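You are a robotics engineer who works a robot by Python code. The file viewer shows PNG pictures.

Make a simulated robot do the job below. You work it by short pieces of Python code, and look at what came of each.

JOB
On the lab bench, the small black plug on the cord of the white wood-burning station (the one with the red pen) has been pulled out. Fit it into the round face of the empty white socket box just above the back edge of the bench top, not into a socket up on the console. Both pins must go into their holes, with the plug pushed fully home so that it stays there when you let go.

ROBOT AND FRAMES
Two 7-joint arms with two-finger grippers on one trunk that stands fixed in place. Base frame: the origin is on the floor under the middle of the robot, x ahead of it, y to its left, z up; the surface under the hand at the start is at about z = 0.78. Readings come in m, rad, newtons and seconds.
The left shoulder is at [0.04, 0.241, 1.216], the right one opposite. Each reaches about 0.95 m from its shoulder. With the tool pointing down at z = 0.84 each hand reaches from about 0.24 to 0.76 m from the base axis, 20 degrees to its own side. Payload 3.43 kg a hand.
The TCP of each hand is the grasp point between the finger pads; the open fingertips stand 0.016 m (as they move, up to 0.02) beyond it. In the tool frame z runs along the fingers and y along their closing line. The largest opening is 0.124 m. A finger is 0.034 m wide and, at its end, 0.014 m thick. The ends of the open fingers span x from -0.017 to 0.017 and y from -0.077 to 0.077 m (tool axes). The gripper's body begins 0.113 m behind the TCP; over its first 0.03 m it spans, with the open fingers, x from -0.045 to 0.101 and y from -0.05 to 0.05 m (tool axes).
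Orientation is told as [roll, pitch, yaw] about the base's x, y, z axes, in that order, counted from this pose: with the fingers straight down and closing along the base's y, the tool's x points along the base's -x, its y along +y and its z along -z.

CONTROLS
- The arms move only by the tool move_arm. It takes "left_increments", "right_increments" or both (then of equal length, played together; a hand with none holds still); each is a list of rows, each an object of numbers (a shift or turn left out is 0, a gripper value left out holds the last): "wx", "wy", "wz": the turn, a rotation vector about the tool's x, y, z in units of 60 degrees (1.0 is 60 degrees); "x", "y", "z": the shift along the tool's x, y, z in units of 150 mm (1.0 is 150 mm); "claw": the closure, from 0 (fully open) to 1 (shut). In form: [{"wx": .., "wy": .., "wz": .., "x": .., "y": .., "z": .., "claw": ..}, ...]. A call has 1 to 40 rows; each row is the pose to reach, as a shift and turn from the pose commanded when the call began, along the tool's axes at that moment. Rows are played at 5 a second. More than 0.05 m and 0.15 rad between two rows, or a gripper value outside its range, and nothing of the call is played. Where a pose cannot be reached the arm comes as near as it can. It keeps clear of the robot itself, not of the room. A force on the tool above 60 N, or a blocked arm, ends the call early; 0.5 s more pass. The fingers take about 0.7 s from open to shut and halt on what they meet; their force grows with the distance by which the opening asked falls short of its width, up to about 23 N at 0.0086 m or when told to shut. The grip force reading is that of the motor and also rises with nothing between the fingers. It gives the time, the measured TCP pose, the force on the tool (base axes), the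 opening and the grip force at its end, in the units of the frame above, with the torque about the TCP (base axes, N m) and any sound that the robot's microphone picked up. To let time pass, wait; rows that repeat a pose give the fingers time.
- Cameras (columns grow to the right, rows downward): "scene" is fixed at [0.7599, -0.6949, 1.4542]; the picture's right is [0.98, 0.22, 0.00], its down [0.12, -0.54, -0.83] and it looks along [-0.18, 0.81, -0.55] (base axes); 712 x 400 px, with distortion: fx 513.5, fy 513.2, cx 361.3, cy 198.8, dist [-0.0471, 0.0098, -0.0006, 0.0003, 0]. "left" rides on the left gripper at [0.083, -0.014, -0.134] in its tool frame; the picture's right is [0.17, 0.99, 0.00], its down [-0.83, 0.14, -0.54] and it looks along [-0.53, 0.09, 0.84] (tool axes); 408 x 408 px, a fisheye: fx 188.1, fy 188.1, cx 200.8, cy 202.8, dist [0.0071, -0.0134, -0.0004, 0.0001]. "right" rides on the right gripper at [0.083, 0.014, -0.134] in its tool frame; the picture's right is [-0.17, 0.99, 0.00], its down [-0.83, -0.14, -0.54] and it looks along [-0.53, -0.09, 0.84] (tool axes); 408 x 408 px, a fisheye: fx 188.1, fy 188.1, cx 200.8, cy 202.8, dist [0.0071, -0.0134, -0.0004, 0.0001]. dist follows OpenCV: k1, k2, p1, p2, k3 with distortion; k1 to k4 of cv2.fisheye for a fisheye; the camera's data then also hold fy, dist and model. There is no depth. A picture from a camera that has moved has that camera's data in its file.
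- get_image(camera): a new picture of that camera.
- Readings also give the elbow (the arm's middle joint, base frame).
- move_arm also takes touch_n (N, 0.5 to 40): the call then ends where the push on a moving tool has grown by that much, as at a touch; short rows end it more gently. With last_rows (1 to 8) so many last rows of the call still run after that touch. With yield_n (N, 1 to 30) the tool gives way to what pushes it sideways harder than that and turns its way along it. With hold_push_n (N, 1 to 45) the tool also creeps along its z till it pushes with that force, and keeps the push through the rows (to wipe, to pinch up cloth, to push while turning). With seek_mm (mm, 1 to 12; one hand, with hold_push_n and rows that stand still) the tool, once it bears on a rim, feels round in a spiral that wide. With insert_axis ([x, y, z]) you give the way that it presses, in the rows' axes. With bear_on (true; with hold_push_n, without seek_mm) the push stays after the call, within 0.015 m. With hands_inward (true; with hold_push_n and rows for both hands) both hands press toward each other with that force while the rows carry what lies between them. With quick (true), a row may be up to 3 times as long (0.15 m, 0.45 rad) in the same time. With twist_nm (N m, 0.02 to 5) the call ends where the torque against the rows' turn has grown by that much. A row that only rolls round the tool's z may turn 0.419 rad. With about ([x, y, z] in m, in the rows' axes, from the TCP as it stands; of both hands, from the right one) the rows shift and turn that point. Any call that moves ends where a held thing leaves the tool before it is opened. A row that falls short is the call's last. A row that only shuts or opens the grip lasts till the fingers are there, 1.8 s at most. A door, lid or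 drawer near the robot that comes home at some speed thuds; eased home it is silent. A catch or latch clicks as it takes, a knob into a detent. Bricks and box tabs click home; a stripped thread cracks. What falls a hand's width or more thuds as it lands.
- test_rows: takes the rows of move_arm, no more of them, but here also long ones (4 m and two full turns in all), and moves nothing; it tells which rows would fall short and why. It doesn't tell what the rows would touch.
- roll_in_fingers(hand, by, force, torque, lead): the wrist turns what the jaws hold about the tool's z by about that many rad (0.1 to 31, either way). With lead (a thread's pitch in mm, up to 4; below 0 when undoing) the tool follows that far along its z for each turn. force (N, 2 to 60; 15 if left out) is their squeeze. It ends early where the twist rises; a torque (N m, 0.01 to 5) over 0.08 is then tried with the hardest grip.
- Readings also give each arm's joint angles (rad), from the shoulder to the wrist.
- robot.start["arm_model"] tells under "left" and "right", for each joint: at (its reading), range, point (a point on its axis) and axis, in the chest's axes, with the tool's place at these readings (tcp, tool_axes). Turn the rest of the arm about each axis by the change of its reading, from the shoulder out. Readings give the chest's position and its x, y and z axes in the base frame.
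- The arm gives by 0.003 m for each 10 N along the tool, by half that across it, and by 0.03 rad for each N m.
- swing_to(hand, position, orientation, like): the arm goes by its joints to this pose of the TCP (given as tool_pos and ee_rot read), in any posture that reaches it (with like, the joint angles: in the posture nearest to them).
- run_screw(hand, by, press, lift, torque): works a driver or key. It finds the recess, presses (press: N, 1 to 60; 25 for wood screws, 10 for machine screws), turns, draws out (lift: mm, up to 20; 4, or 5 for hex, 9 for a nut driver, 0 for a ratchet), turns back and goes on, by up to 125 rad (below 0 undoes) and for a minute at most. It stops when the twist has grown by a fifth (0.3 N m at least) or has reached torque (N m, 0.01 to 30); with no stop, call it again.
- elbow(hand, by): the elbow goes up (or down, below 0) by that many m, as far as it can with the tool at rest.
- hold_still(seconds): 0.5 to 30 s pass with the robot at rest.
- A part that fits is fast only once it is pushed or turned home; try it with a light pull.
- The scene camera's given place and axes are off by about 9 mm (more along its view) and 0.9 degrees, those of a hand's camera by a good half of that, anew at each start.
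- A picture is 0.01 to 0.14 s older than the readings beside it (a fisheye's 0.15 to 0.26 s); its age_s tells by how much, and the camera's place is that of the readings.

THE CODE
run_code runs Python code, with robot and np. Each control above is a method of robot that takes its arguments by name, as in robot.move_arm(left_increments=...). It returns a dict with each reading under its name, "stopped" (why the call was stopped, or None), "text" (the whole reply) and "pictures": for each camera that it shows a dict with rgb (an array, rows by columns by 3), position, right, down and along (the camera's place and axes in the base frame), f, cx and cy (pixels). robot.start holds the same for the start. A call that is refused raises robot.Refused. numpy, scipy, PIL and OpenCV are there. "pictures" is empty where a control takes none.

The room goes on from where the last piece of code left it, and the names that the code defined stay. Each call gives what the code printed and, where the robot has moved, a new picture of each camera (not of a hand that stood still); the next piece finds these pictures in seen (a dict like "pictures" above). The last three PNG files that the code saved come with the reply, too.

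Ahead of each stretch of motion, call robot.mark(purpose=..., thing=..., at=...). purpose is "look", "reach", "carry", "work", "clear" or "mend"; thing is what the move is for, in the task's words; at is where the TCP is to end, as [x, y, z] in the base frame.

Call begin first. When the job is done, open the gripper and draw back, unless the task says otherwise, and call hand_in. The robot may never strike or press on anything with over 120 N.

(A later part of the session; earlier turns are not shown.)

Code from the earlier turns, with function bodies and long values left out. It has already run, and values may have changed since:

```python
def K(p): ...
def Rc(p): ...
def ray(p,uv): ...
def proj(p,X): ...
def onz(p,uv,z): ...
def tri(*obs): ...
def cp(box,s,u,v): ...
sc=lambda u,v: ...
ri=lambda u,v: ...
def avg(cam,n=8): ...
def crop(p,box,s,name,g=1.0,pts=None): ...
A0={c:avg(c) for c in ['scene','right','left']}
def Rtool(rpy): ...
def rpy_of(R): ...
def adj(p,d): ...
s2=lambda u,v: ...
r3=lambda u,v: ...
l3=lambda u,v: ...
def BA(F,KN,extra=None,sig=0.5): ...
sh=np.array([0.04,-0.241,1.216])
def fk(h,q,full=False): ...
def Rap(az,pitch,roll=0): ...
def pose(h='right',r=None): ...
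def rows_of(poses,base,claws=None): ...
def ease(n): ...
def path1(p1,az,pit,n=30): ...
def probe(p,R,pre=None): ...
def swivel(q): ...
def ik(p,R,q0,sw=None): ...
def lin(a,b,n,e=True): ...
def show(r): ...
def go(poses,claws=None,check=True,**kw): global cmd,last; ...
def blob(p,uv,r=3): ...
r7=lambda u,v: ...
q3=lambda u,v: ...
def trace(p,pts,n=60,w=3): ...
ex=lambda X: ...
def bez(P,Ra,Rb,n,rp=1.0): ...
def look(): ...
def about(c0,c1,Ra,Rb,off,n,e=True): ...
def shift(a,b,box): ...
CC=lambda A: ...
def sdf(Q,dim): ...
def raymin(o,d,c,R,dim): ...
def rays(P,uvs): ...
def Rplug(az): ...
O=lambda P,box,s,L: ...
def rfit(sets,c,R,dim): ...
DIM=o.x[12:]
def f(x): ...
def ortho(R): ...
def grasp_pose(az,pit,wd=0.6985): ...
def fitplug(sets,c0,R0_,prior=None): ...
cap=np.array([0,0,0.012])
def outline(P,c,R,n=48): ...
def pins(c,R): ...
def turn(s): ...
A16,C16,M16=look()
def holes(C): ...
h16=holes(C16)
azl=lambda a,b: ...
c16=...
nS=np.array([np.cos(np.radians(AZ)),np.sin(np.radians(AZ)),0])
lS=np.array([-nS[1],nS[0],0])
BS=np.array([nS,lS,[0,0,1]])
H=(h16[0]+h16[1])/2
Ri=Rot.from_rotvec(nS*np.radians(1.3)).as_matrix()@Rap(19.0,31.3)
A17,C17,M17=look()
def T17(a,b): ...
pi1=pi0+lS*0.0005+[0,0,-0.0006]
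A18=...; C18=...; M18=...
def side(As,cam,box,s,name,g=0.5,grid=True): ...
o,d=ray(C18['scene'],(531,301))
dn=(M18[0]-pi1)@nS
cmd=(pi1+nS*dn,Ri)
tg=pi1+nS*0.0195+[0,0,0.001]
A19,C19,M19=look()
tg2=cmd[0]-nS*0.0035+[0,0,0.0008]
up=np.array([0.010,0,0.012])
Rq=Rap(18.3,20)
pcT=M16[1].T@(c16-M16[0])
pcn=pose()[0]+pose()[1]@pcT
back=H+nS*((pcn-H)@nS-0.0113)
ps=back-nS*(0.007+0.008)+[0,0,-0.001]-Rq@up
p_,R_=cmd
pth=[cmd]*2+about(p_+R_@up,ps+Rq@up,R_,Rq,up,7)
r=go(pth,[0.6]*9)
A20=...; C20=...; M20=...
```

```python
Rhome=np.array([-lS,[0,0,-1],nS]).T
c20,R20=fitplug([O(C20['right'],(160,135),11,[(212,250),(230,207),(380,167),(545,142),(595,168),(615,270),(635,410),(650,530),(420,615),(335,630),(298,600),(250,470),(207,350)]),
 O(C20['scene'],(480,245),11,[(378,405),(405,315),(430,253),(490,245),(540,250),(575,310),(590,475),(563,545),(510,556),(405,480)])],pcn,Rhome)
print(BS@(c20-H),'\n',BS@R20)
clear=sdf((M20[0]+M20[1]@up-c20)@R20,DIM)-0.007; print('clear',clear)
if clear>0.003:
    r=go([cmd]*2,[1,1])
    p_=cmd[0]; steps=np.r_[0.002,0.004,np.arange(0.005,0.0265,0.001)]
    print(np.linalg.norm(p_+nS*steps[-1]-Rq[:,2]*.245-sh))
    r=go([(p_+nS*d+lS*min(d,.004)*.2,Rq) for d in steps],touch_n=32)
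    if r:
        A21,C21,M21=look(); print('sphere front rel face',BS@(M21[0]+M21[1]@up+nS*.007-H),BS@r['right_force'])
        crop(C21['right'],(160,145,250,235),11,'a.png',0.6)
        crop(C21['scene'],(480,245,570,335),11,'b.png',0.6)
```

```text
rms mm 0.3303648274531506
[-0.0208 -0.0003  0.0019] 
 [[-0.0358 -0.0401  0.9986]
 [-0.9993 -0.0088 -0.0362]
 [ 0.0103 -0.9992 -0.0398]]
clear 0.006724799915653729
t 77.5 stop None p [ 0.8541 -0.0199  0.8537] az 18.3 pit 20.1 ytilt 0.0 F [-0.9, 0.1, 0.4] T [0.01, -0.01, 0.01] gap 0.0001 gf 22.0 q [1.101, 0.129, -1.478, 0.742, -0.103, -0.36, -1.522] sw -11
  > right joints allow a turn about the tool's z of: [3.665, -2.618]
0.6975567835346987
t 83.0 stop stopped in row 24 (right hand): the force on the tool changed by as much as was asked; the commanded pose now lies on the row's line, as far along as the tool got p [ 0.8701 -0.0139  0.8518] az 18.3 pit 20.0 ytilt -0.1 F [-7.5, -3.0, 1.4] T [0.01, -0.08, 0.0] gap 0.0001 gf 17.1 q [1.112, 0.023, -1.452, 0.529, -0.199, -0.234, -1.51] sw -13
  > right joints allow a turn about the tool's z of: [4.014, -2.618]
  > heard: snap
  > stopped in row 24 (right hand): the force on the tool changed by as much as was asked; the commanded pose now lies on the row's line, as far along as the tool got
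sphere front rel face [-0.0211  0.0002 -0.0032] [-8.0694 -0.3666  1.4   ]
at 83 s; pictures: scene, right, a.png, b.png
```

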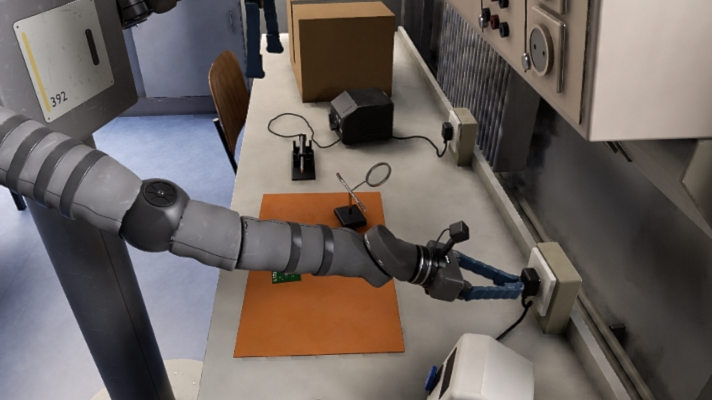

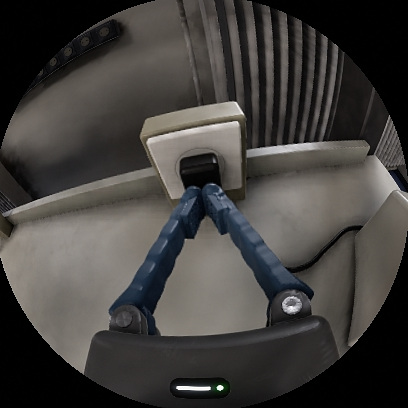

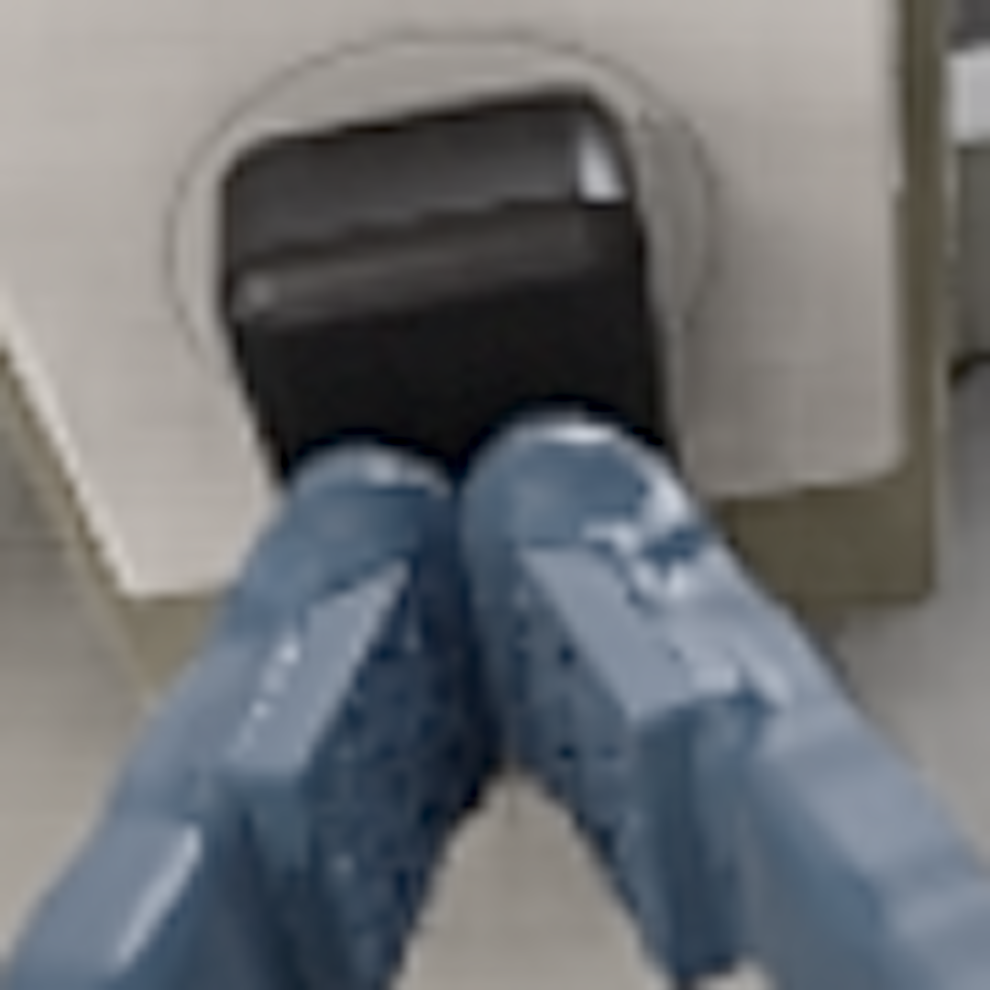

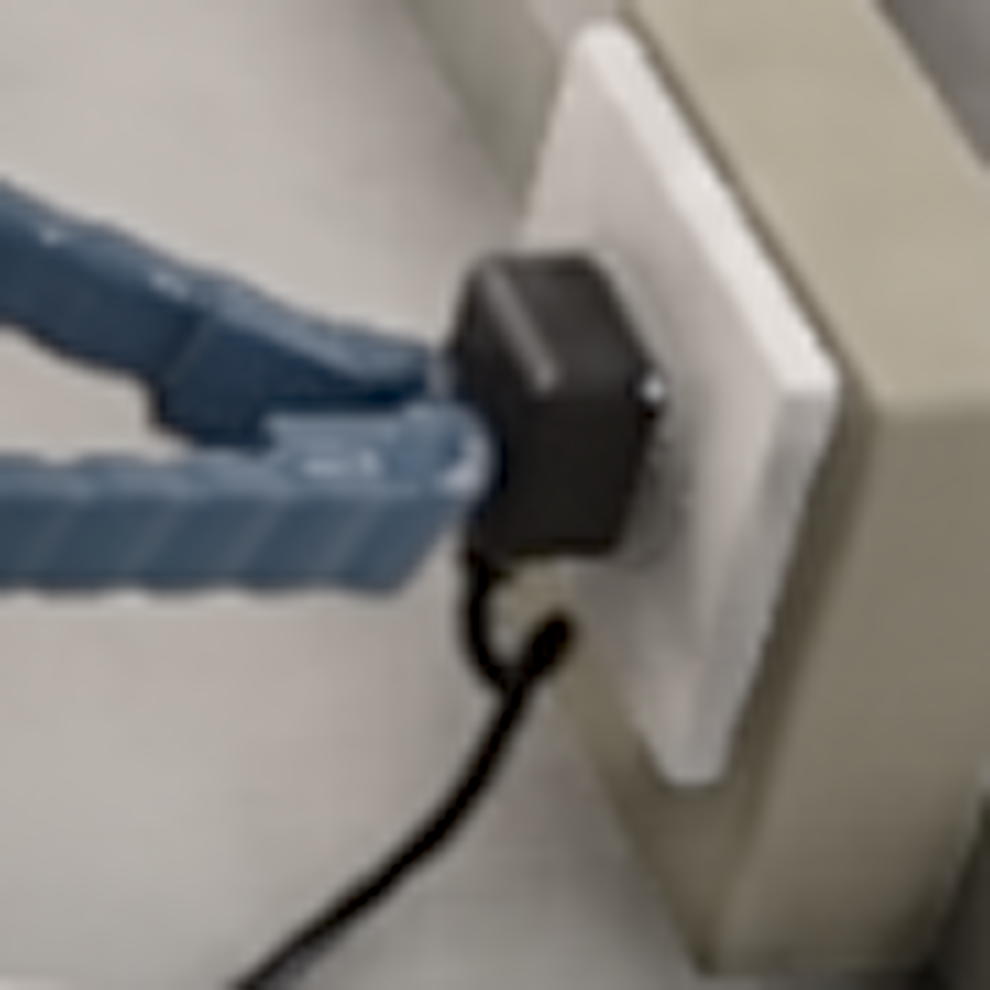

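```python
def bright(p,uv,r=2):
    q=dict(p); q['f32']=255-p['f32']; return blob(q,uv,r)
cor=M17[0]+M17[1]@pcT+Rhome@[0.015,-0.017,0.009]
u0=bright(A17['scene'],(525,280)); sc_=(proj(C21['scene'],cor+nS*.02)-proj(C21['scene'],cor))/20; print(u0,proj(C21['scene'],cor),sc_)
for A,uv in [(A18,(532,280)),(A19,(536,280)),(A20,(535,279)),(A21,(539,280))]:
    print(uv,(np.array(uv)-[525,280])[0]/sc_[0])
c21,R21=fitplug([O(C21['right'],(160,145),11,[(222,185),(250,148),(400,112),(575,85),(620,120),(642,220),(665,400),(280,470),(225,300)]),
 O(C21['scene'],(480,245),11,[(452,315),(475,260),(535,251),(588,253),(620,310),(635,480),(608,548),(555,558)])],H-nS*.011,Rhome,0.05)
print(BS@(c21-H),'\n',BS@R21)
crop(C21['scene'],(505,255,560,310),16,'a.png',0.6,outline(C21['scene'],H-nS*DIM[2]/2+[0,0,.0005],Rhome)+[h16[1]])
crop(C21['right'],(170,145,230,205),15,'b.png',0.6,outline(C21['right'],H-nS*DIM[2]/2+[0,0,.0005],Rhome)+[H+.0252*(lS*np.cos(a)+np.array([0,0,np.sin(a)])) for a in np.linspace(0,6.28,30)])
```

```text
[527.3155 280.0319] [525.3382 279.6437] [ 0.576  -0.0398]
(532, 280) 12.152326723519634
(536, 280) 19.09651342267371
(535, 279) 17.36046674788519
(539, 280) 24.304653447039268
rms mm 0.3984855553918416
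[-0.0139 -0.0016  0.0016] 
 [[-0.0225 -0.0463  0.9987]
 [-0.9997 -0.0032 -0.0227]
 [ 0.0043 -0.9989 -0.0462]]
at 83 s; pictures: a.png, b.png
```

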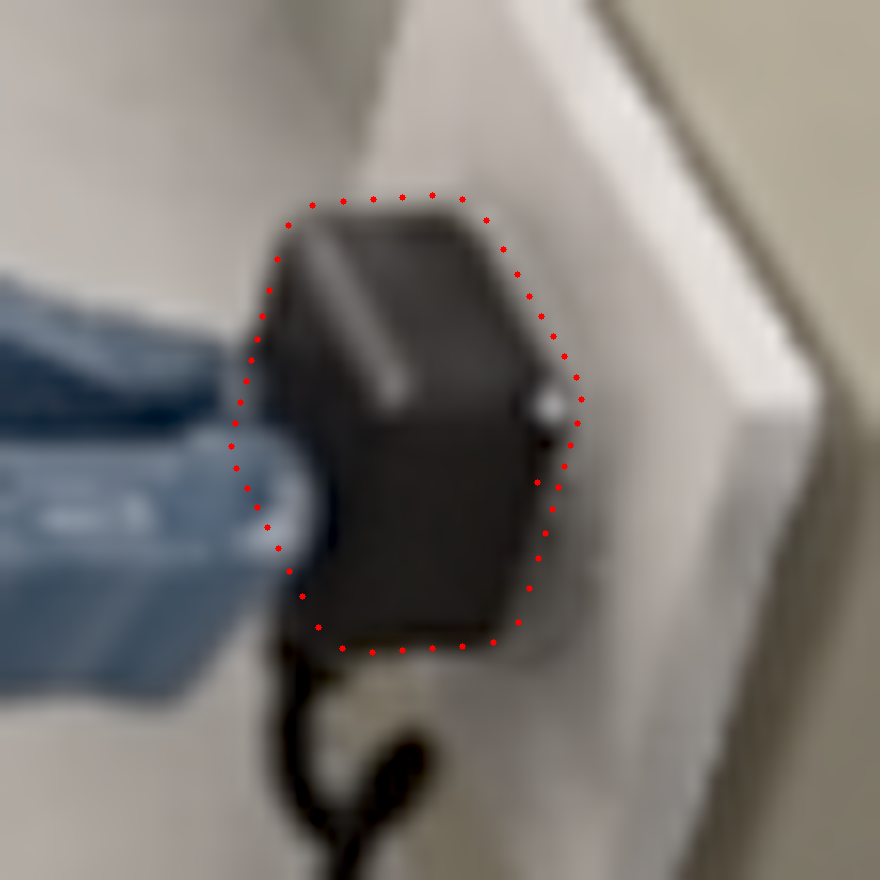

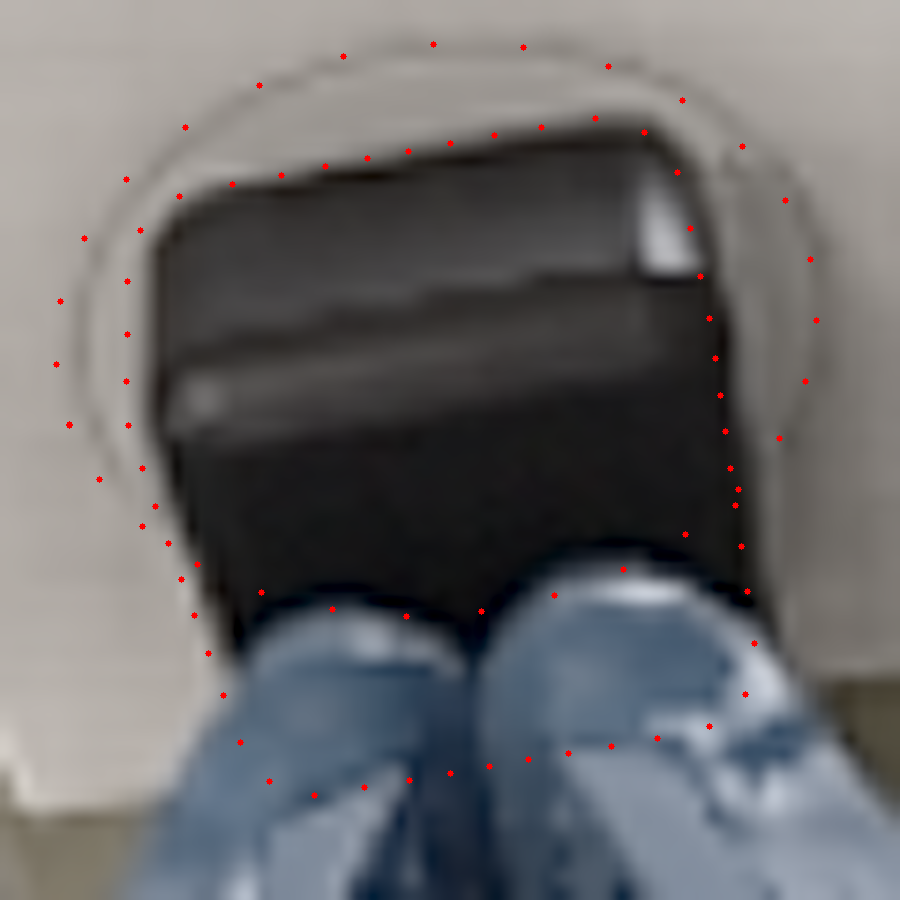

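```python
Rt=Rap(19,22); pt_=H-nS*0.016+[0,0,0.004]-lS*0.0007-Rt@cap; print(np.linalg.norm(pt_-Rt[:,2]*.245-sh))
robot.mark(purpose='work',thing='small black plug (check with a light pull)',at=pt_.tolist())
p_,R_=cmd; pb=p_-nS*0.008+[0,0,0.002]
r=go([(p_-nS*0.004,R_),(pb,R_),(pb+[0,0,.003],R_),(pb+[0,0,.006],R_),(pb+[0,0,.009],R_),(pb+[0,0,.012],R_)],[1,1,.58,.58,.58,.58])
print(BS@(pose()[0]-cmd[0])); cmd=pose()
r=go(lin(cmd,(pt_,Rt),7),touch_n=5)
A22,C22,M22=look(); print(BS@(M22[0]+M22[1]@cap-H))
crop(C22['right'],(160,150,250,240),11,'a.png',0.6)
crop(C22['scene'],(480,245,570,335),11,'b.png',0.6)
```

```text
0.6982099240881222
t 84.6 stop None p [ 0.8643 -0.0156  0.8671] az 18.2 pit 20.2 ytilt -0.1 F [1.2, -0.2, -0.5] T [0.03, 0.01, 0.03] gap 0.0521 gf 0.1 q [1.14, 0.099, -1.513, 0.693, -0.049, -0.339, -1.539] sw -9
  > right joints allow a turn about the tool's z of: [3.665, -2.618]
[0.002  0.0003 0.0013]
t 86.5 stop None p [ 0.8834 -0.0105  0.8695] az 19.2 pit 21.6 ytilt 0.1 F [-0.9, 0.3, 0.1] T [-0.01, 0.0, 0.02] gap 0.0521 gf 0.1 q [1.203, -0.031, -1.656, 0.412, 0.08, -0.154, -1.613] sw -0
  > right joints allow a turn about the tool's z of: [5.236, -2.793]
[-0.018  -0.0007  0.0048]
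at 86 s; pictures: scene, right, a.png, b.png
```

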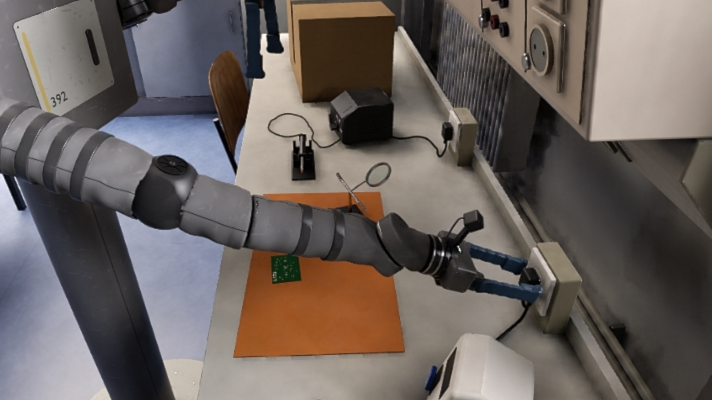

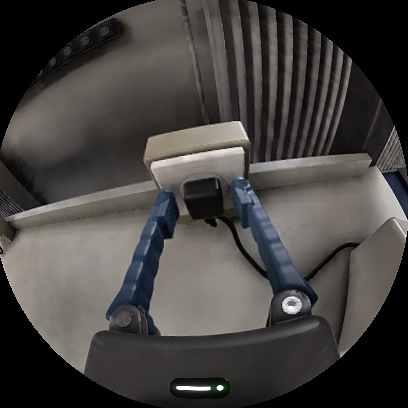

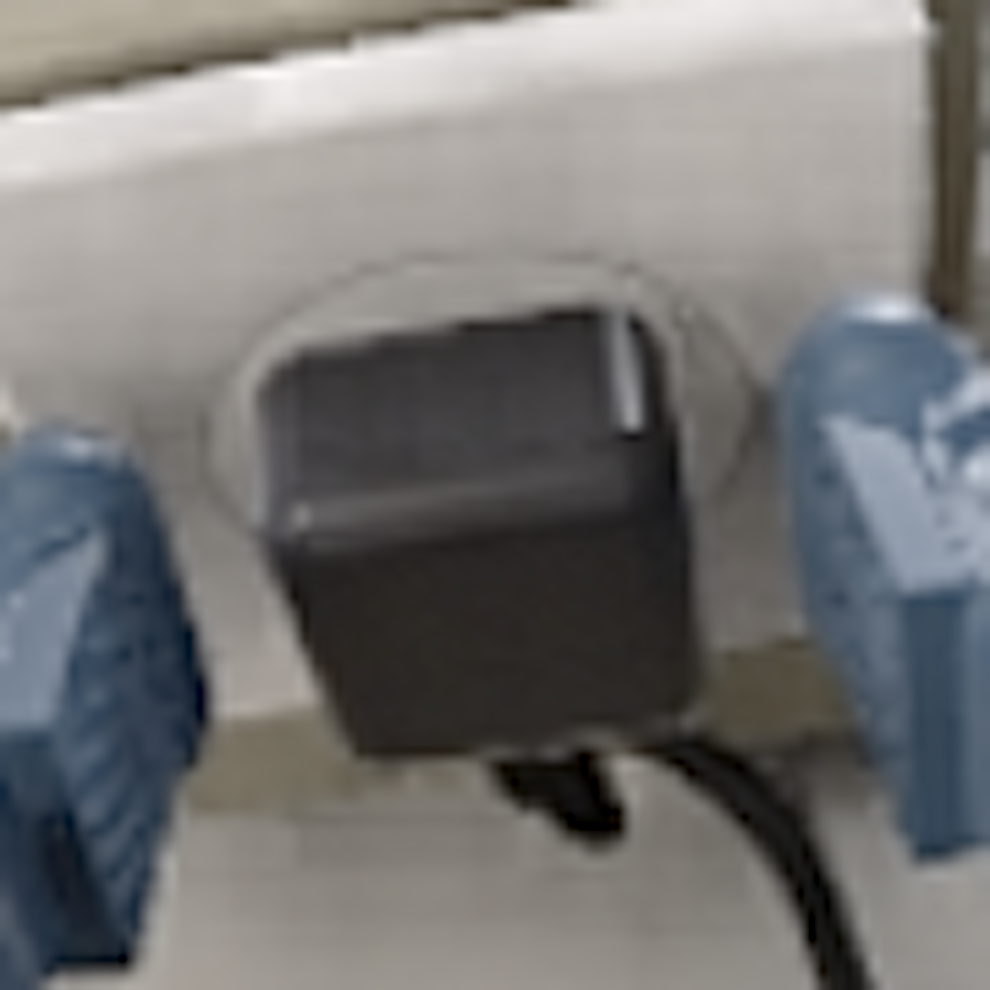

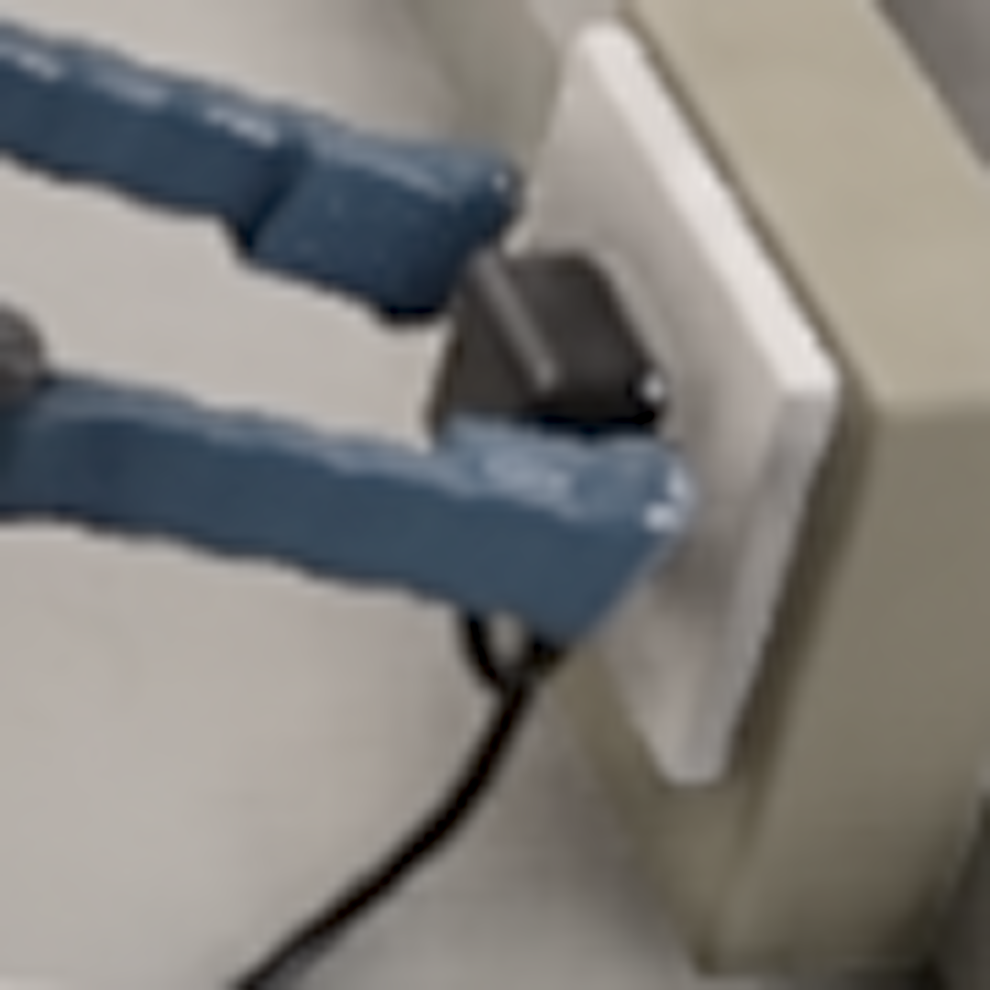

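```python
cmd=pose(); p_,R_=cmd; p_=p_+nS*0.002
r=go([(p_,R_)]*6,[.58,.58,1,1,1,1],check=False); pa0=pose()[0]; print(BS@r['right_force'])
r=go([(p_-nS*d,R_) for d in (0.0006,0.0012,0.0018,0.0018,0.0018,0.0018)],check=False,touch_n=6); print(BS@r['right_force'],BS@(pose()[0]-pa0)*1000)
A23,C23,M23=look()
side([A21,A22,A23],'scene',(512,260,548,300),13,'a.png')
print(shift(A21['scene'],A22['scene'],(523,269,543,282)),shift(A21['scene'],A23['scene'],(523,269,543,280)))
```

```text
t 88.4 stop None p [ 0.8866 -0.0103  0.8702] az 19.2 pit 21.8 ytilt 0.1 F [0.7, 0.3, -1.0] T [0.01, 0.04, 0.01] gap 0.0361 gf 22.8 q [1.206, -0.058, -1.681, 0.358, 0.096, -0.122, -1.618] sw 1
  > right joints allow a turn about the tool's z of: [6.283, -2.967]
[ 0.7597  0.0531 -1.    ]
t 89.7 stop stopped in row 4 (right hand): the force on the tool changed by as much as was asked; the commanded pose now lies on the row's line, as far along as the tool got p [ 0.8866 -0.0103  0.8702] az 19.2 pit 21.8 ytilt 0.1 F [1.2, 1.3, 1.1] T [-0.03, -0.01, -0.02] gap 0.0361 gf 23.1 q [1.206, -0.058, -1.682, 0.36, 0.099, -0.124, -1.618] sw 1
  > right joints allow a turn about the tool's z of: [5.76, -2.793]
  > stopped in row 4 (right hand): the force on the tool changed by as much as was asked; the commanded pose now lies on the row's line, as far along as the tool got
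[1.5608 0.833  1.1   ] [0. 0. 0.]
[ 0.0062 -0.0773] [-0.17   -0.1963]
at 90 s; pictures: scene, right, a.png
```

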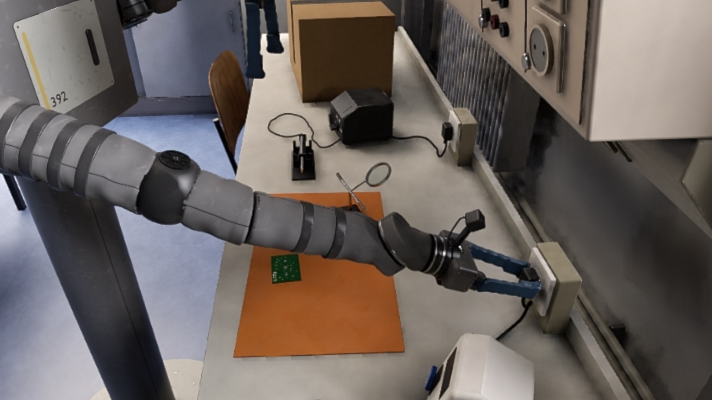

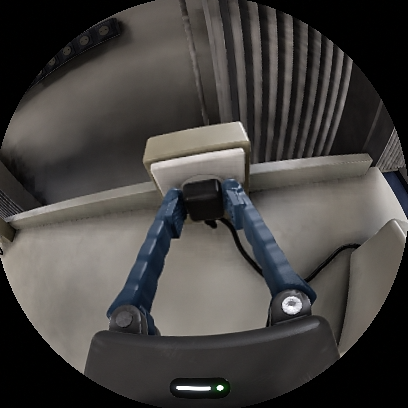

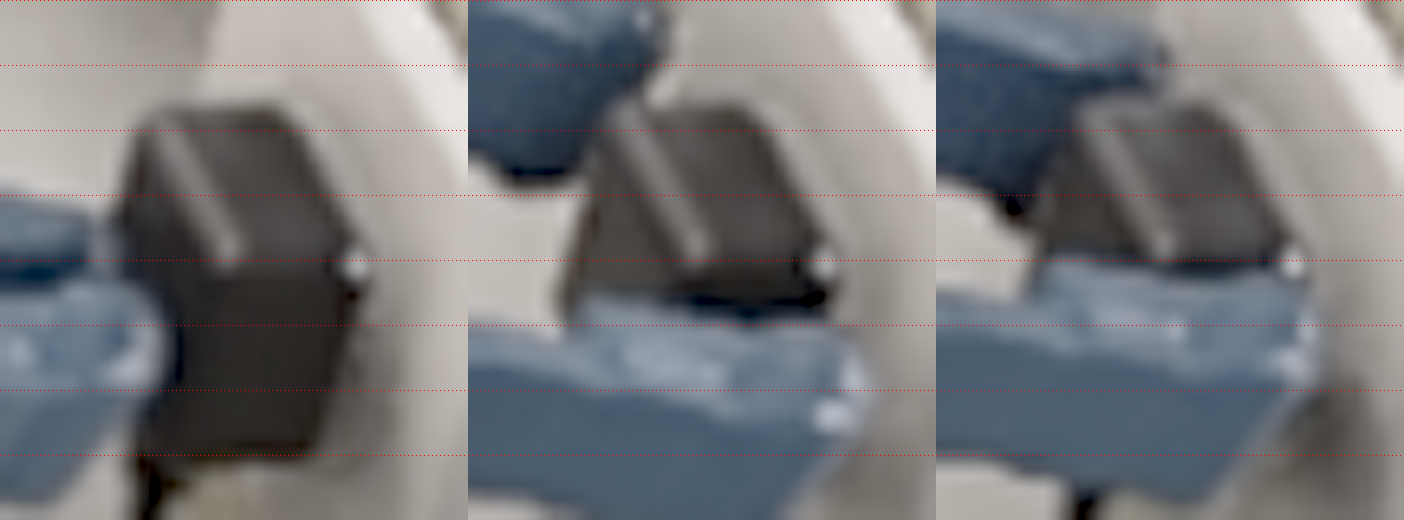

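```python
p_,R_=cmd; pe=np.array([0.74,-0.055,0.95])
robot.mark(purpose='clear',thing='small black plug',at=pe.tolist())
pth=[cmd]*2+bez([p_,p_-nS*0.06+[0,0,0.012],pe],R_,Rap(19,30),13)
r=go(pth,[.55]*6+[.45,.35,.25,.15,.05,0,0,0,0])
robot.hold_still(seconds=1.5)
A24,C24,M24=look()
print('plug',shift(A21['scene'],A24['scene'],(524,269,543,296)),'station',shift(A0['scene'],A24['scene'],(422,362,450,396)))
side([A20,A21,A24],'scene',(510,258,550,312),12,'a.png',0.6,False)
crop(C24['right'],(130,100,408,300),4,'b.png',0.7)
side([A0,A24],'scene',(400,230,600,400),3,'c.png',0.8,False)
```

```text
t 93.6 stop None p [ 0.7392 -0.0545  0.9492] az 18.8 pit 29.9 ytilt -0.2 F [-0.3, 0.9, 0.3] T [0.01, 0.0, 0.0] gap 0.1237 gf 0.0 q [1.398, 0.522, -1.726, 1.6, 0.588, -0.901, -1.538] sw 4
  > right joints allow a turn about the tool's z of: [4.712, -2.269]
plug [-0.2219 -0.463 ] station [-1.7616  2.6388]
at 95 s; pictures: scene, right, a.png, b.png, c.png
```

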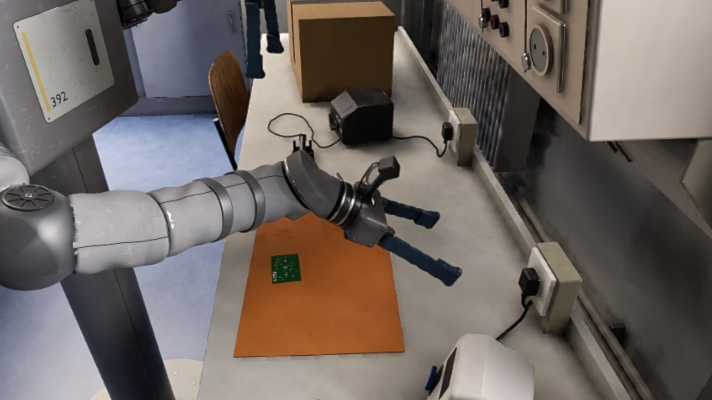

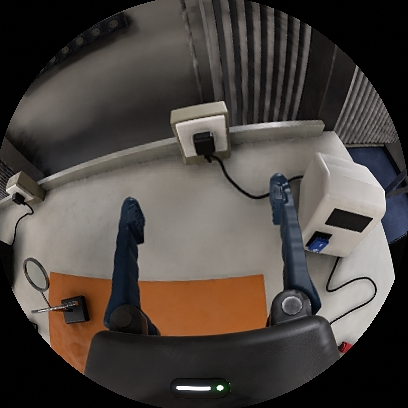

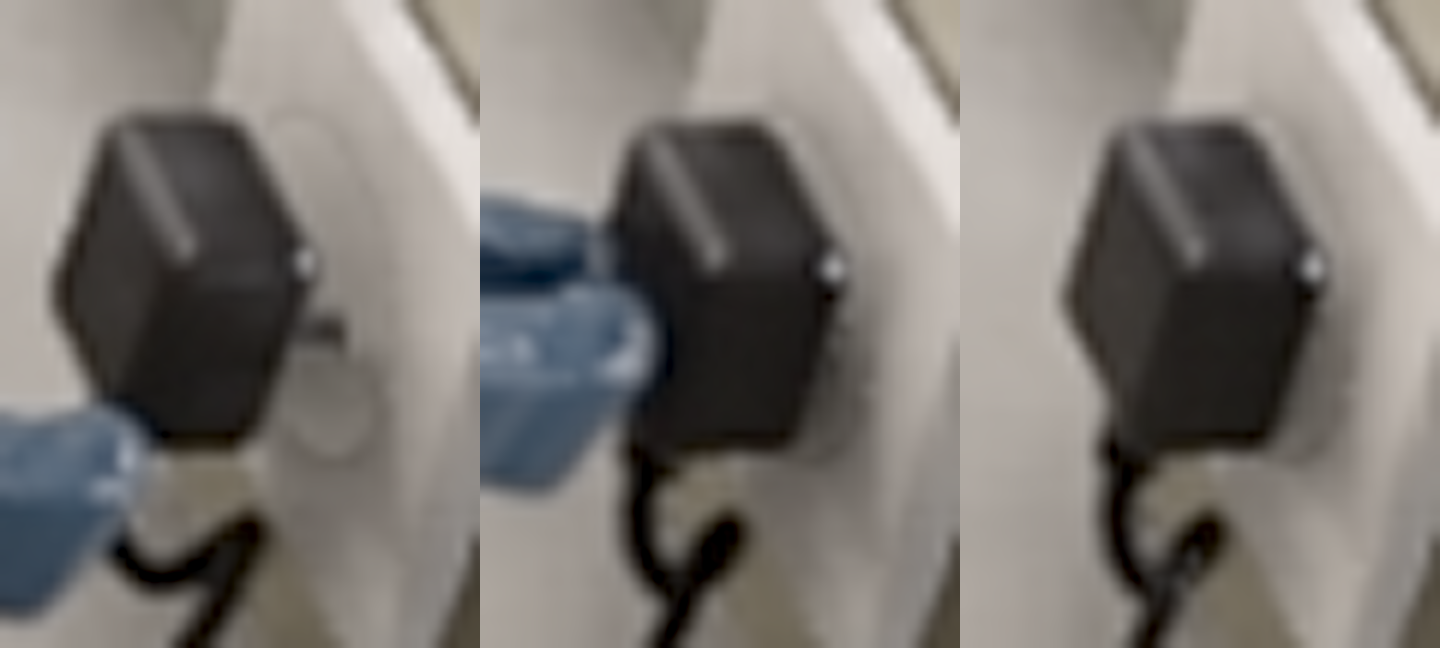

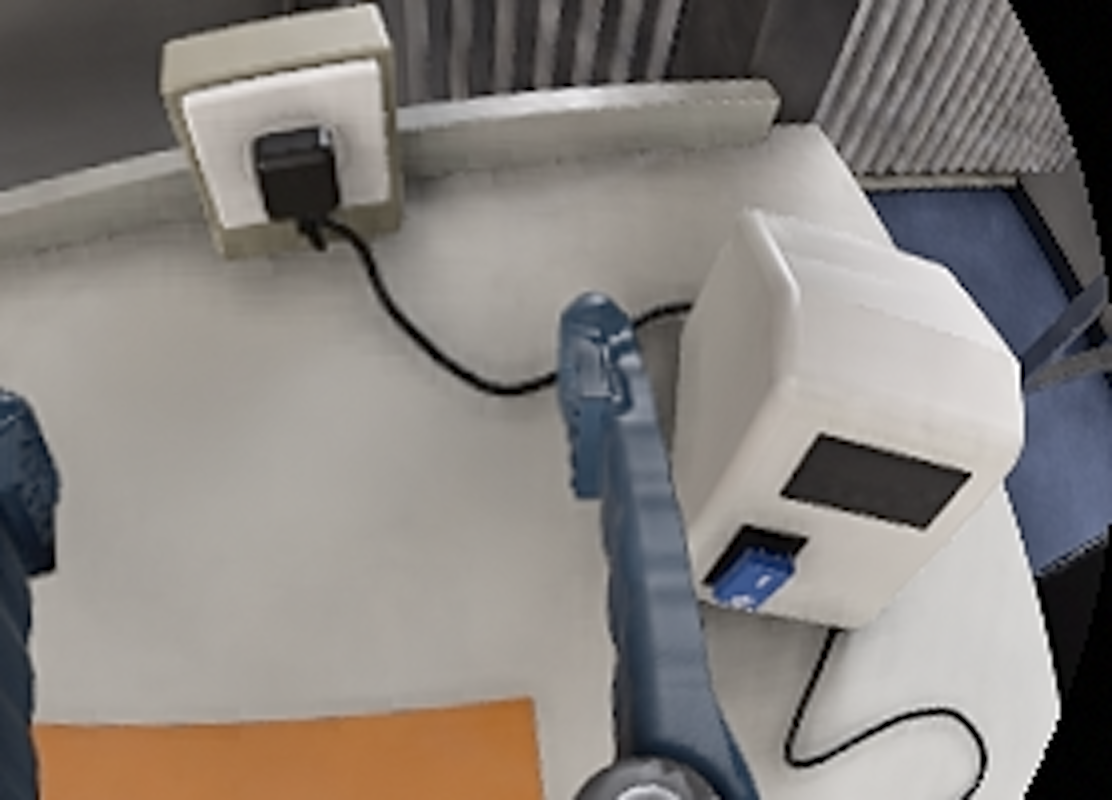

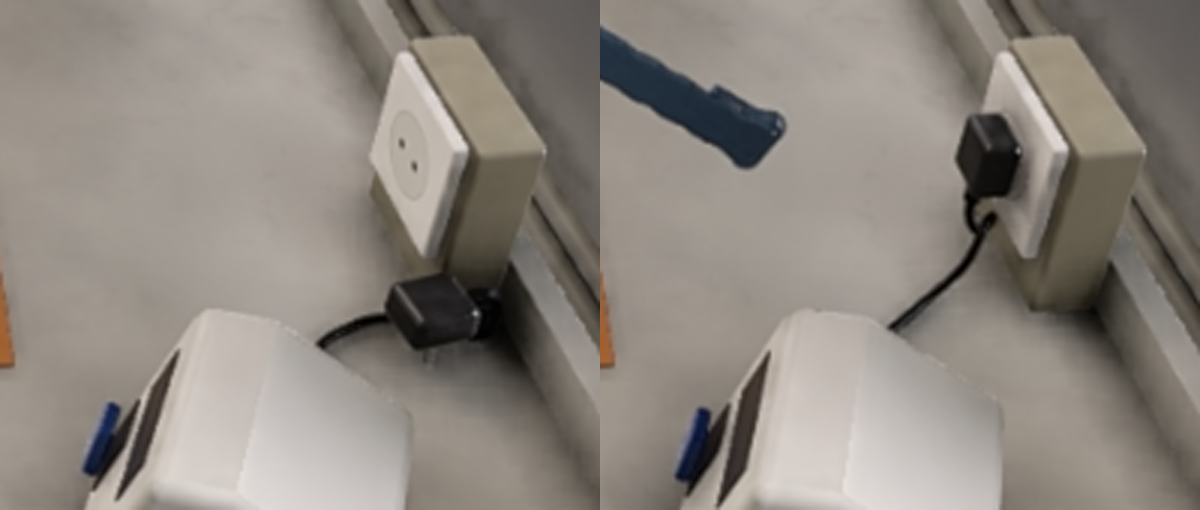

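Request:
hand_in()

```text
Handed in.
```

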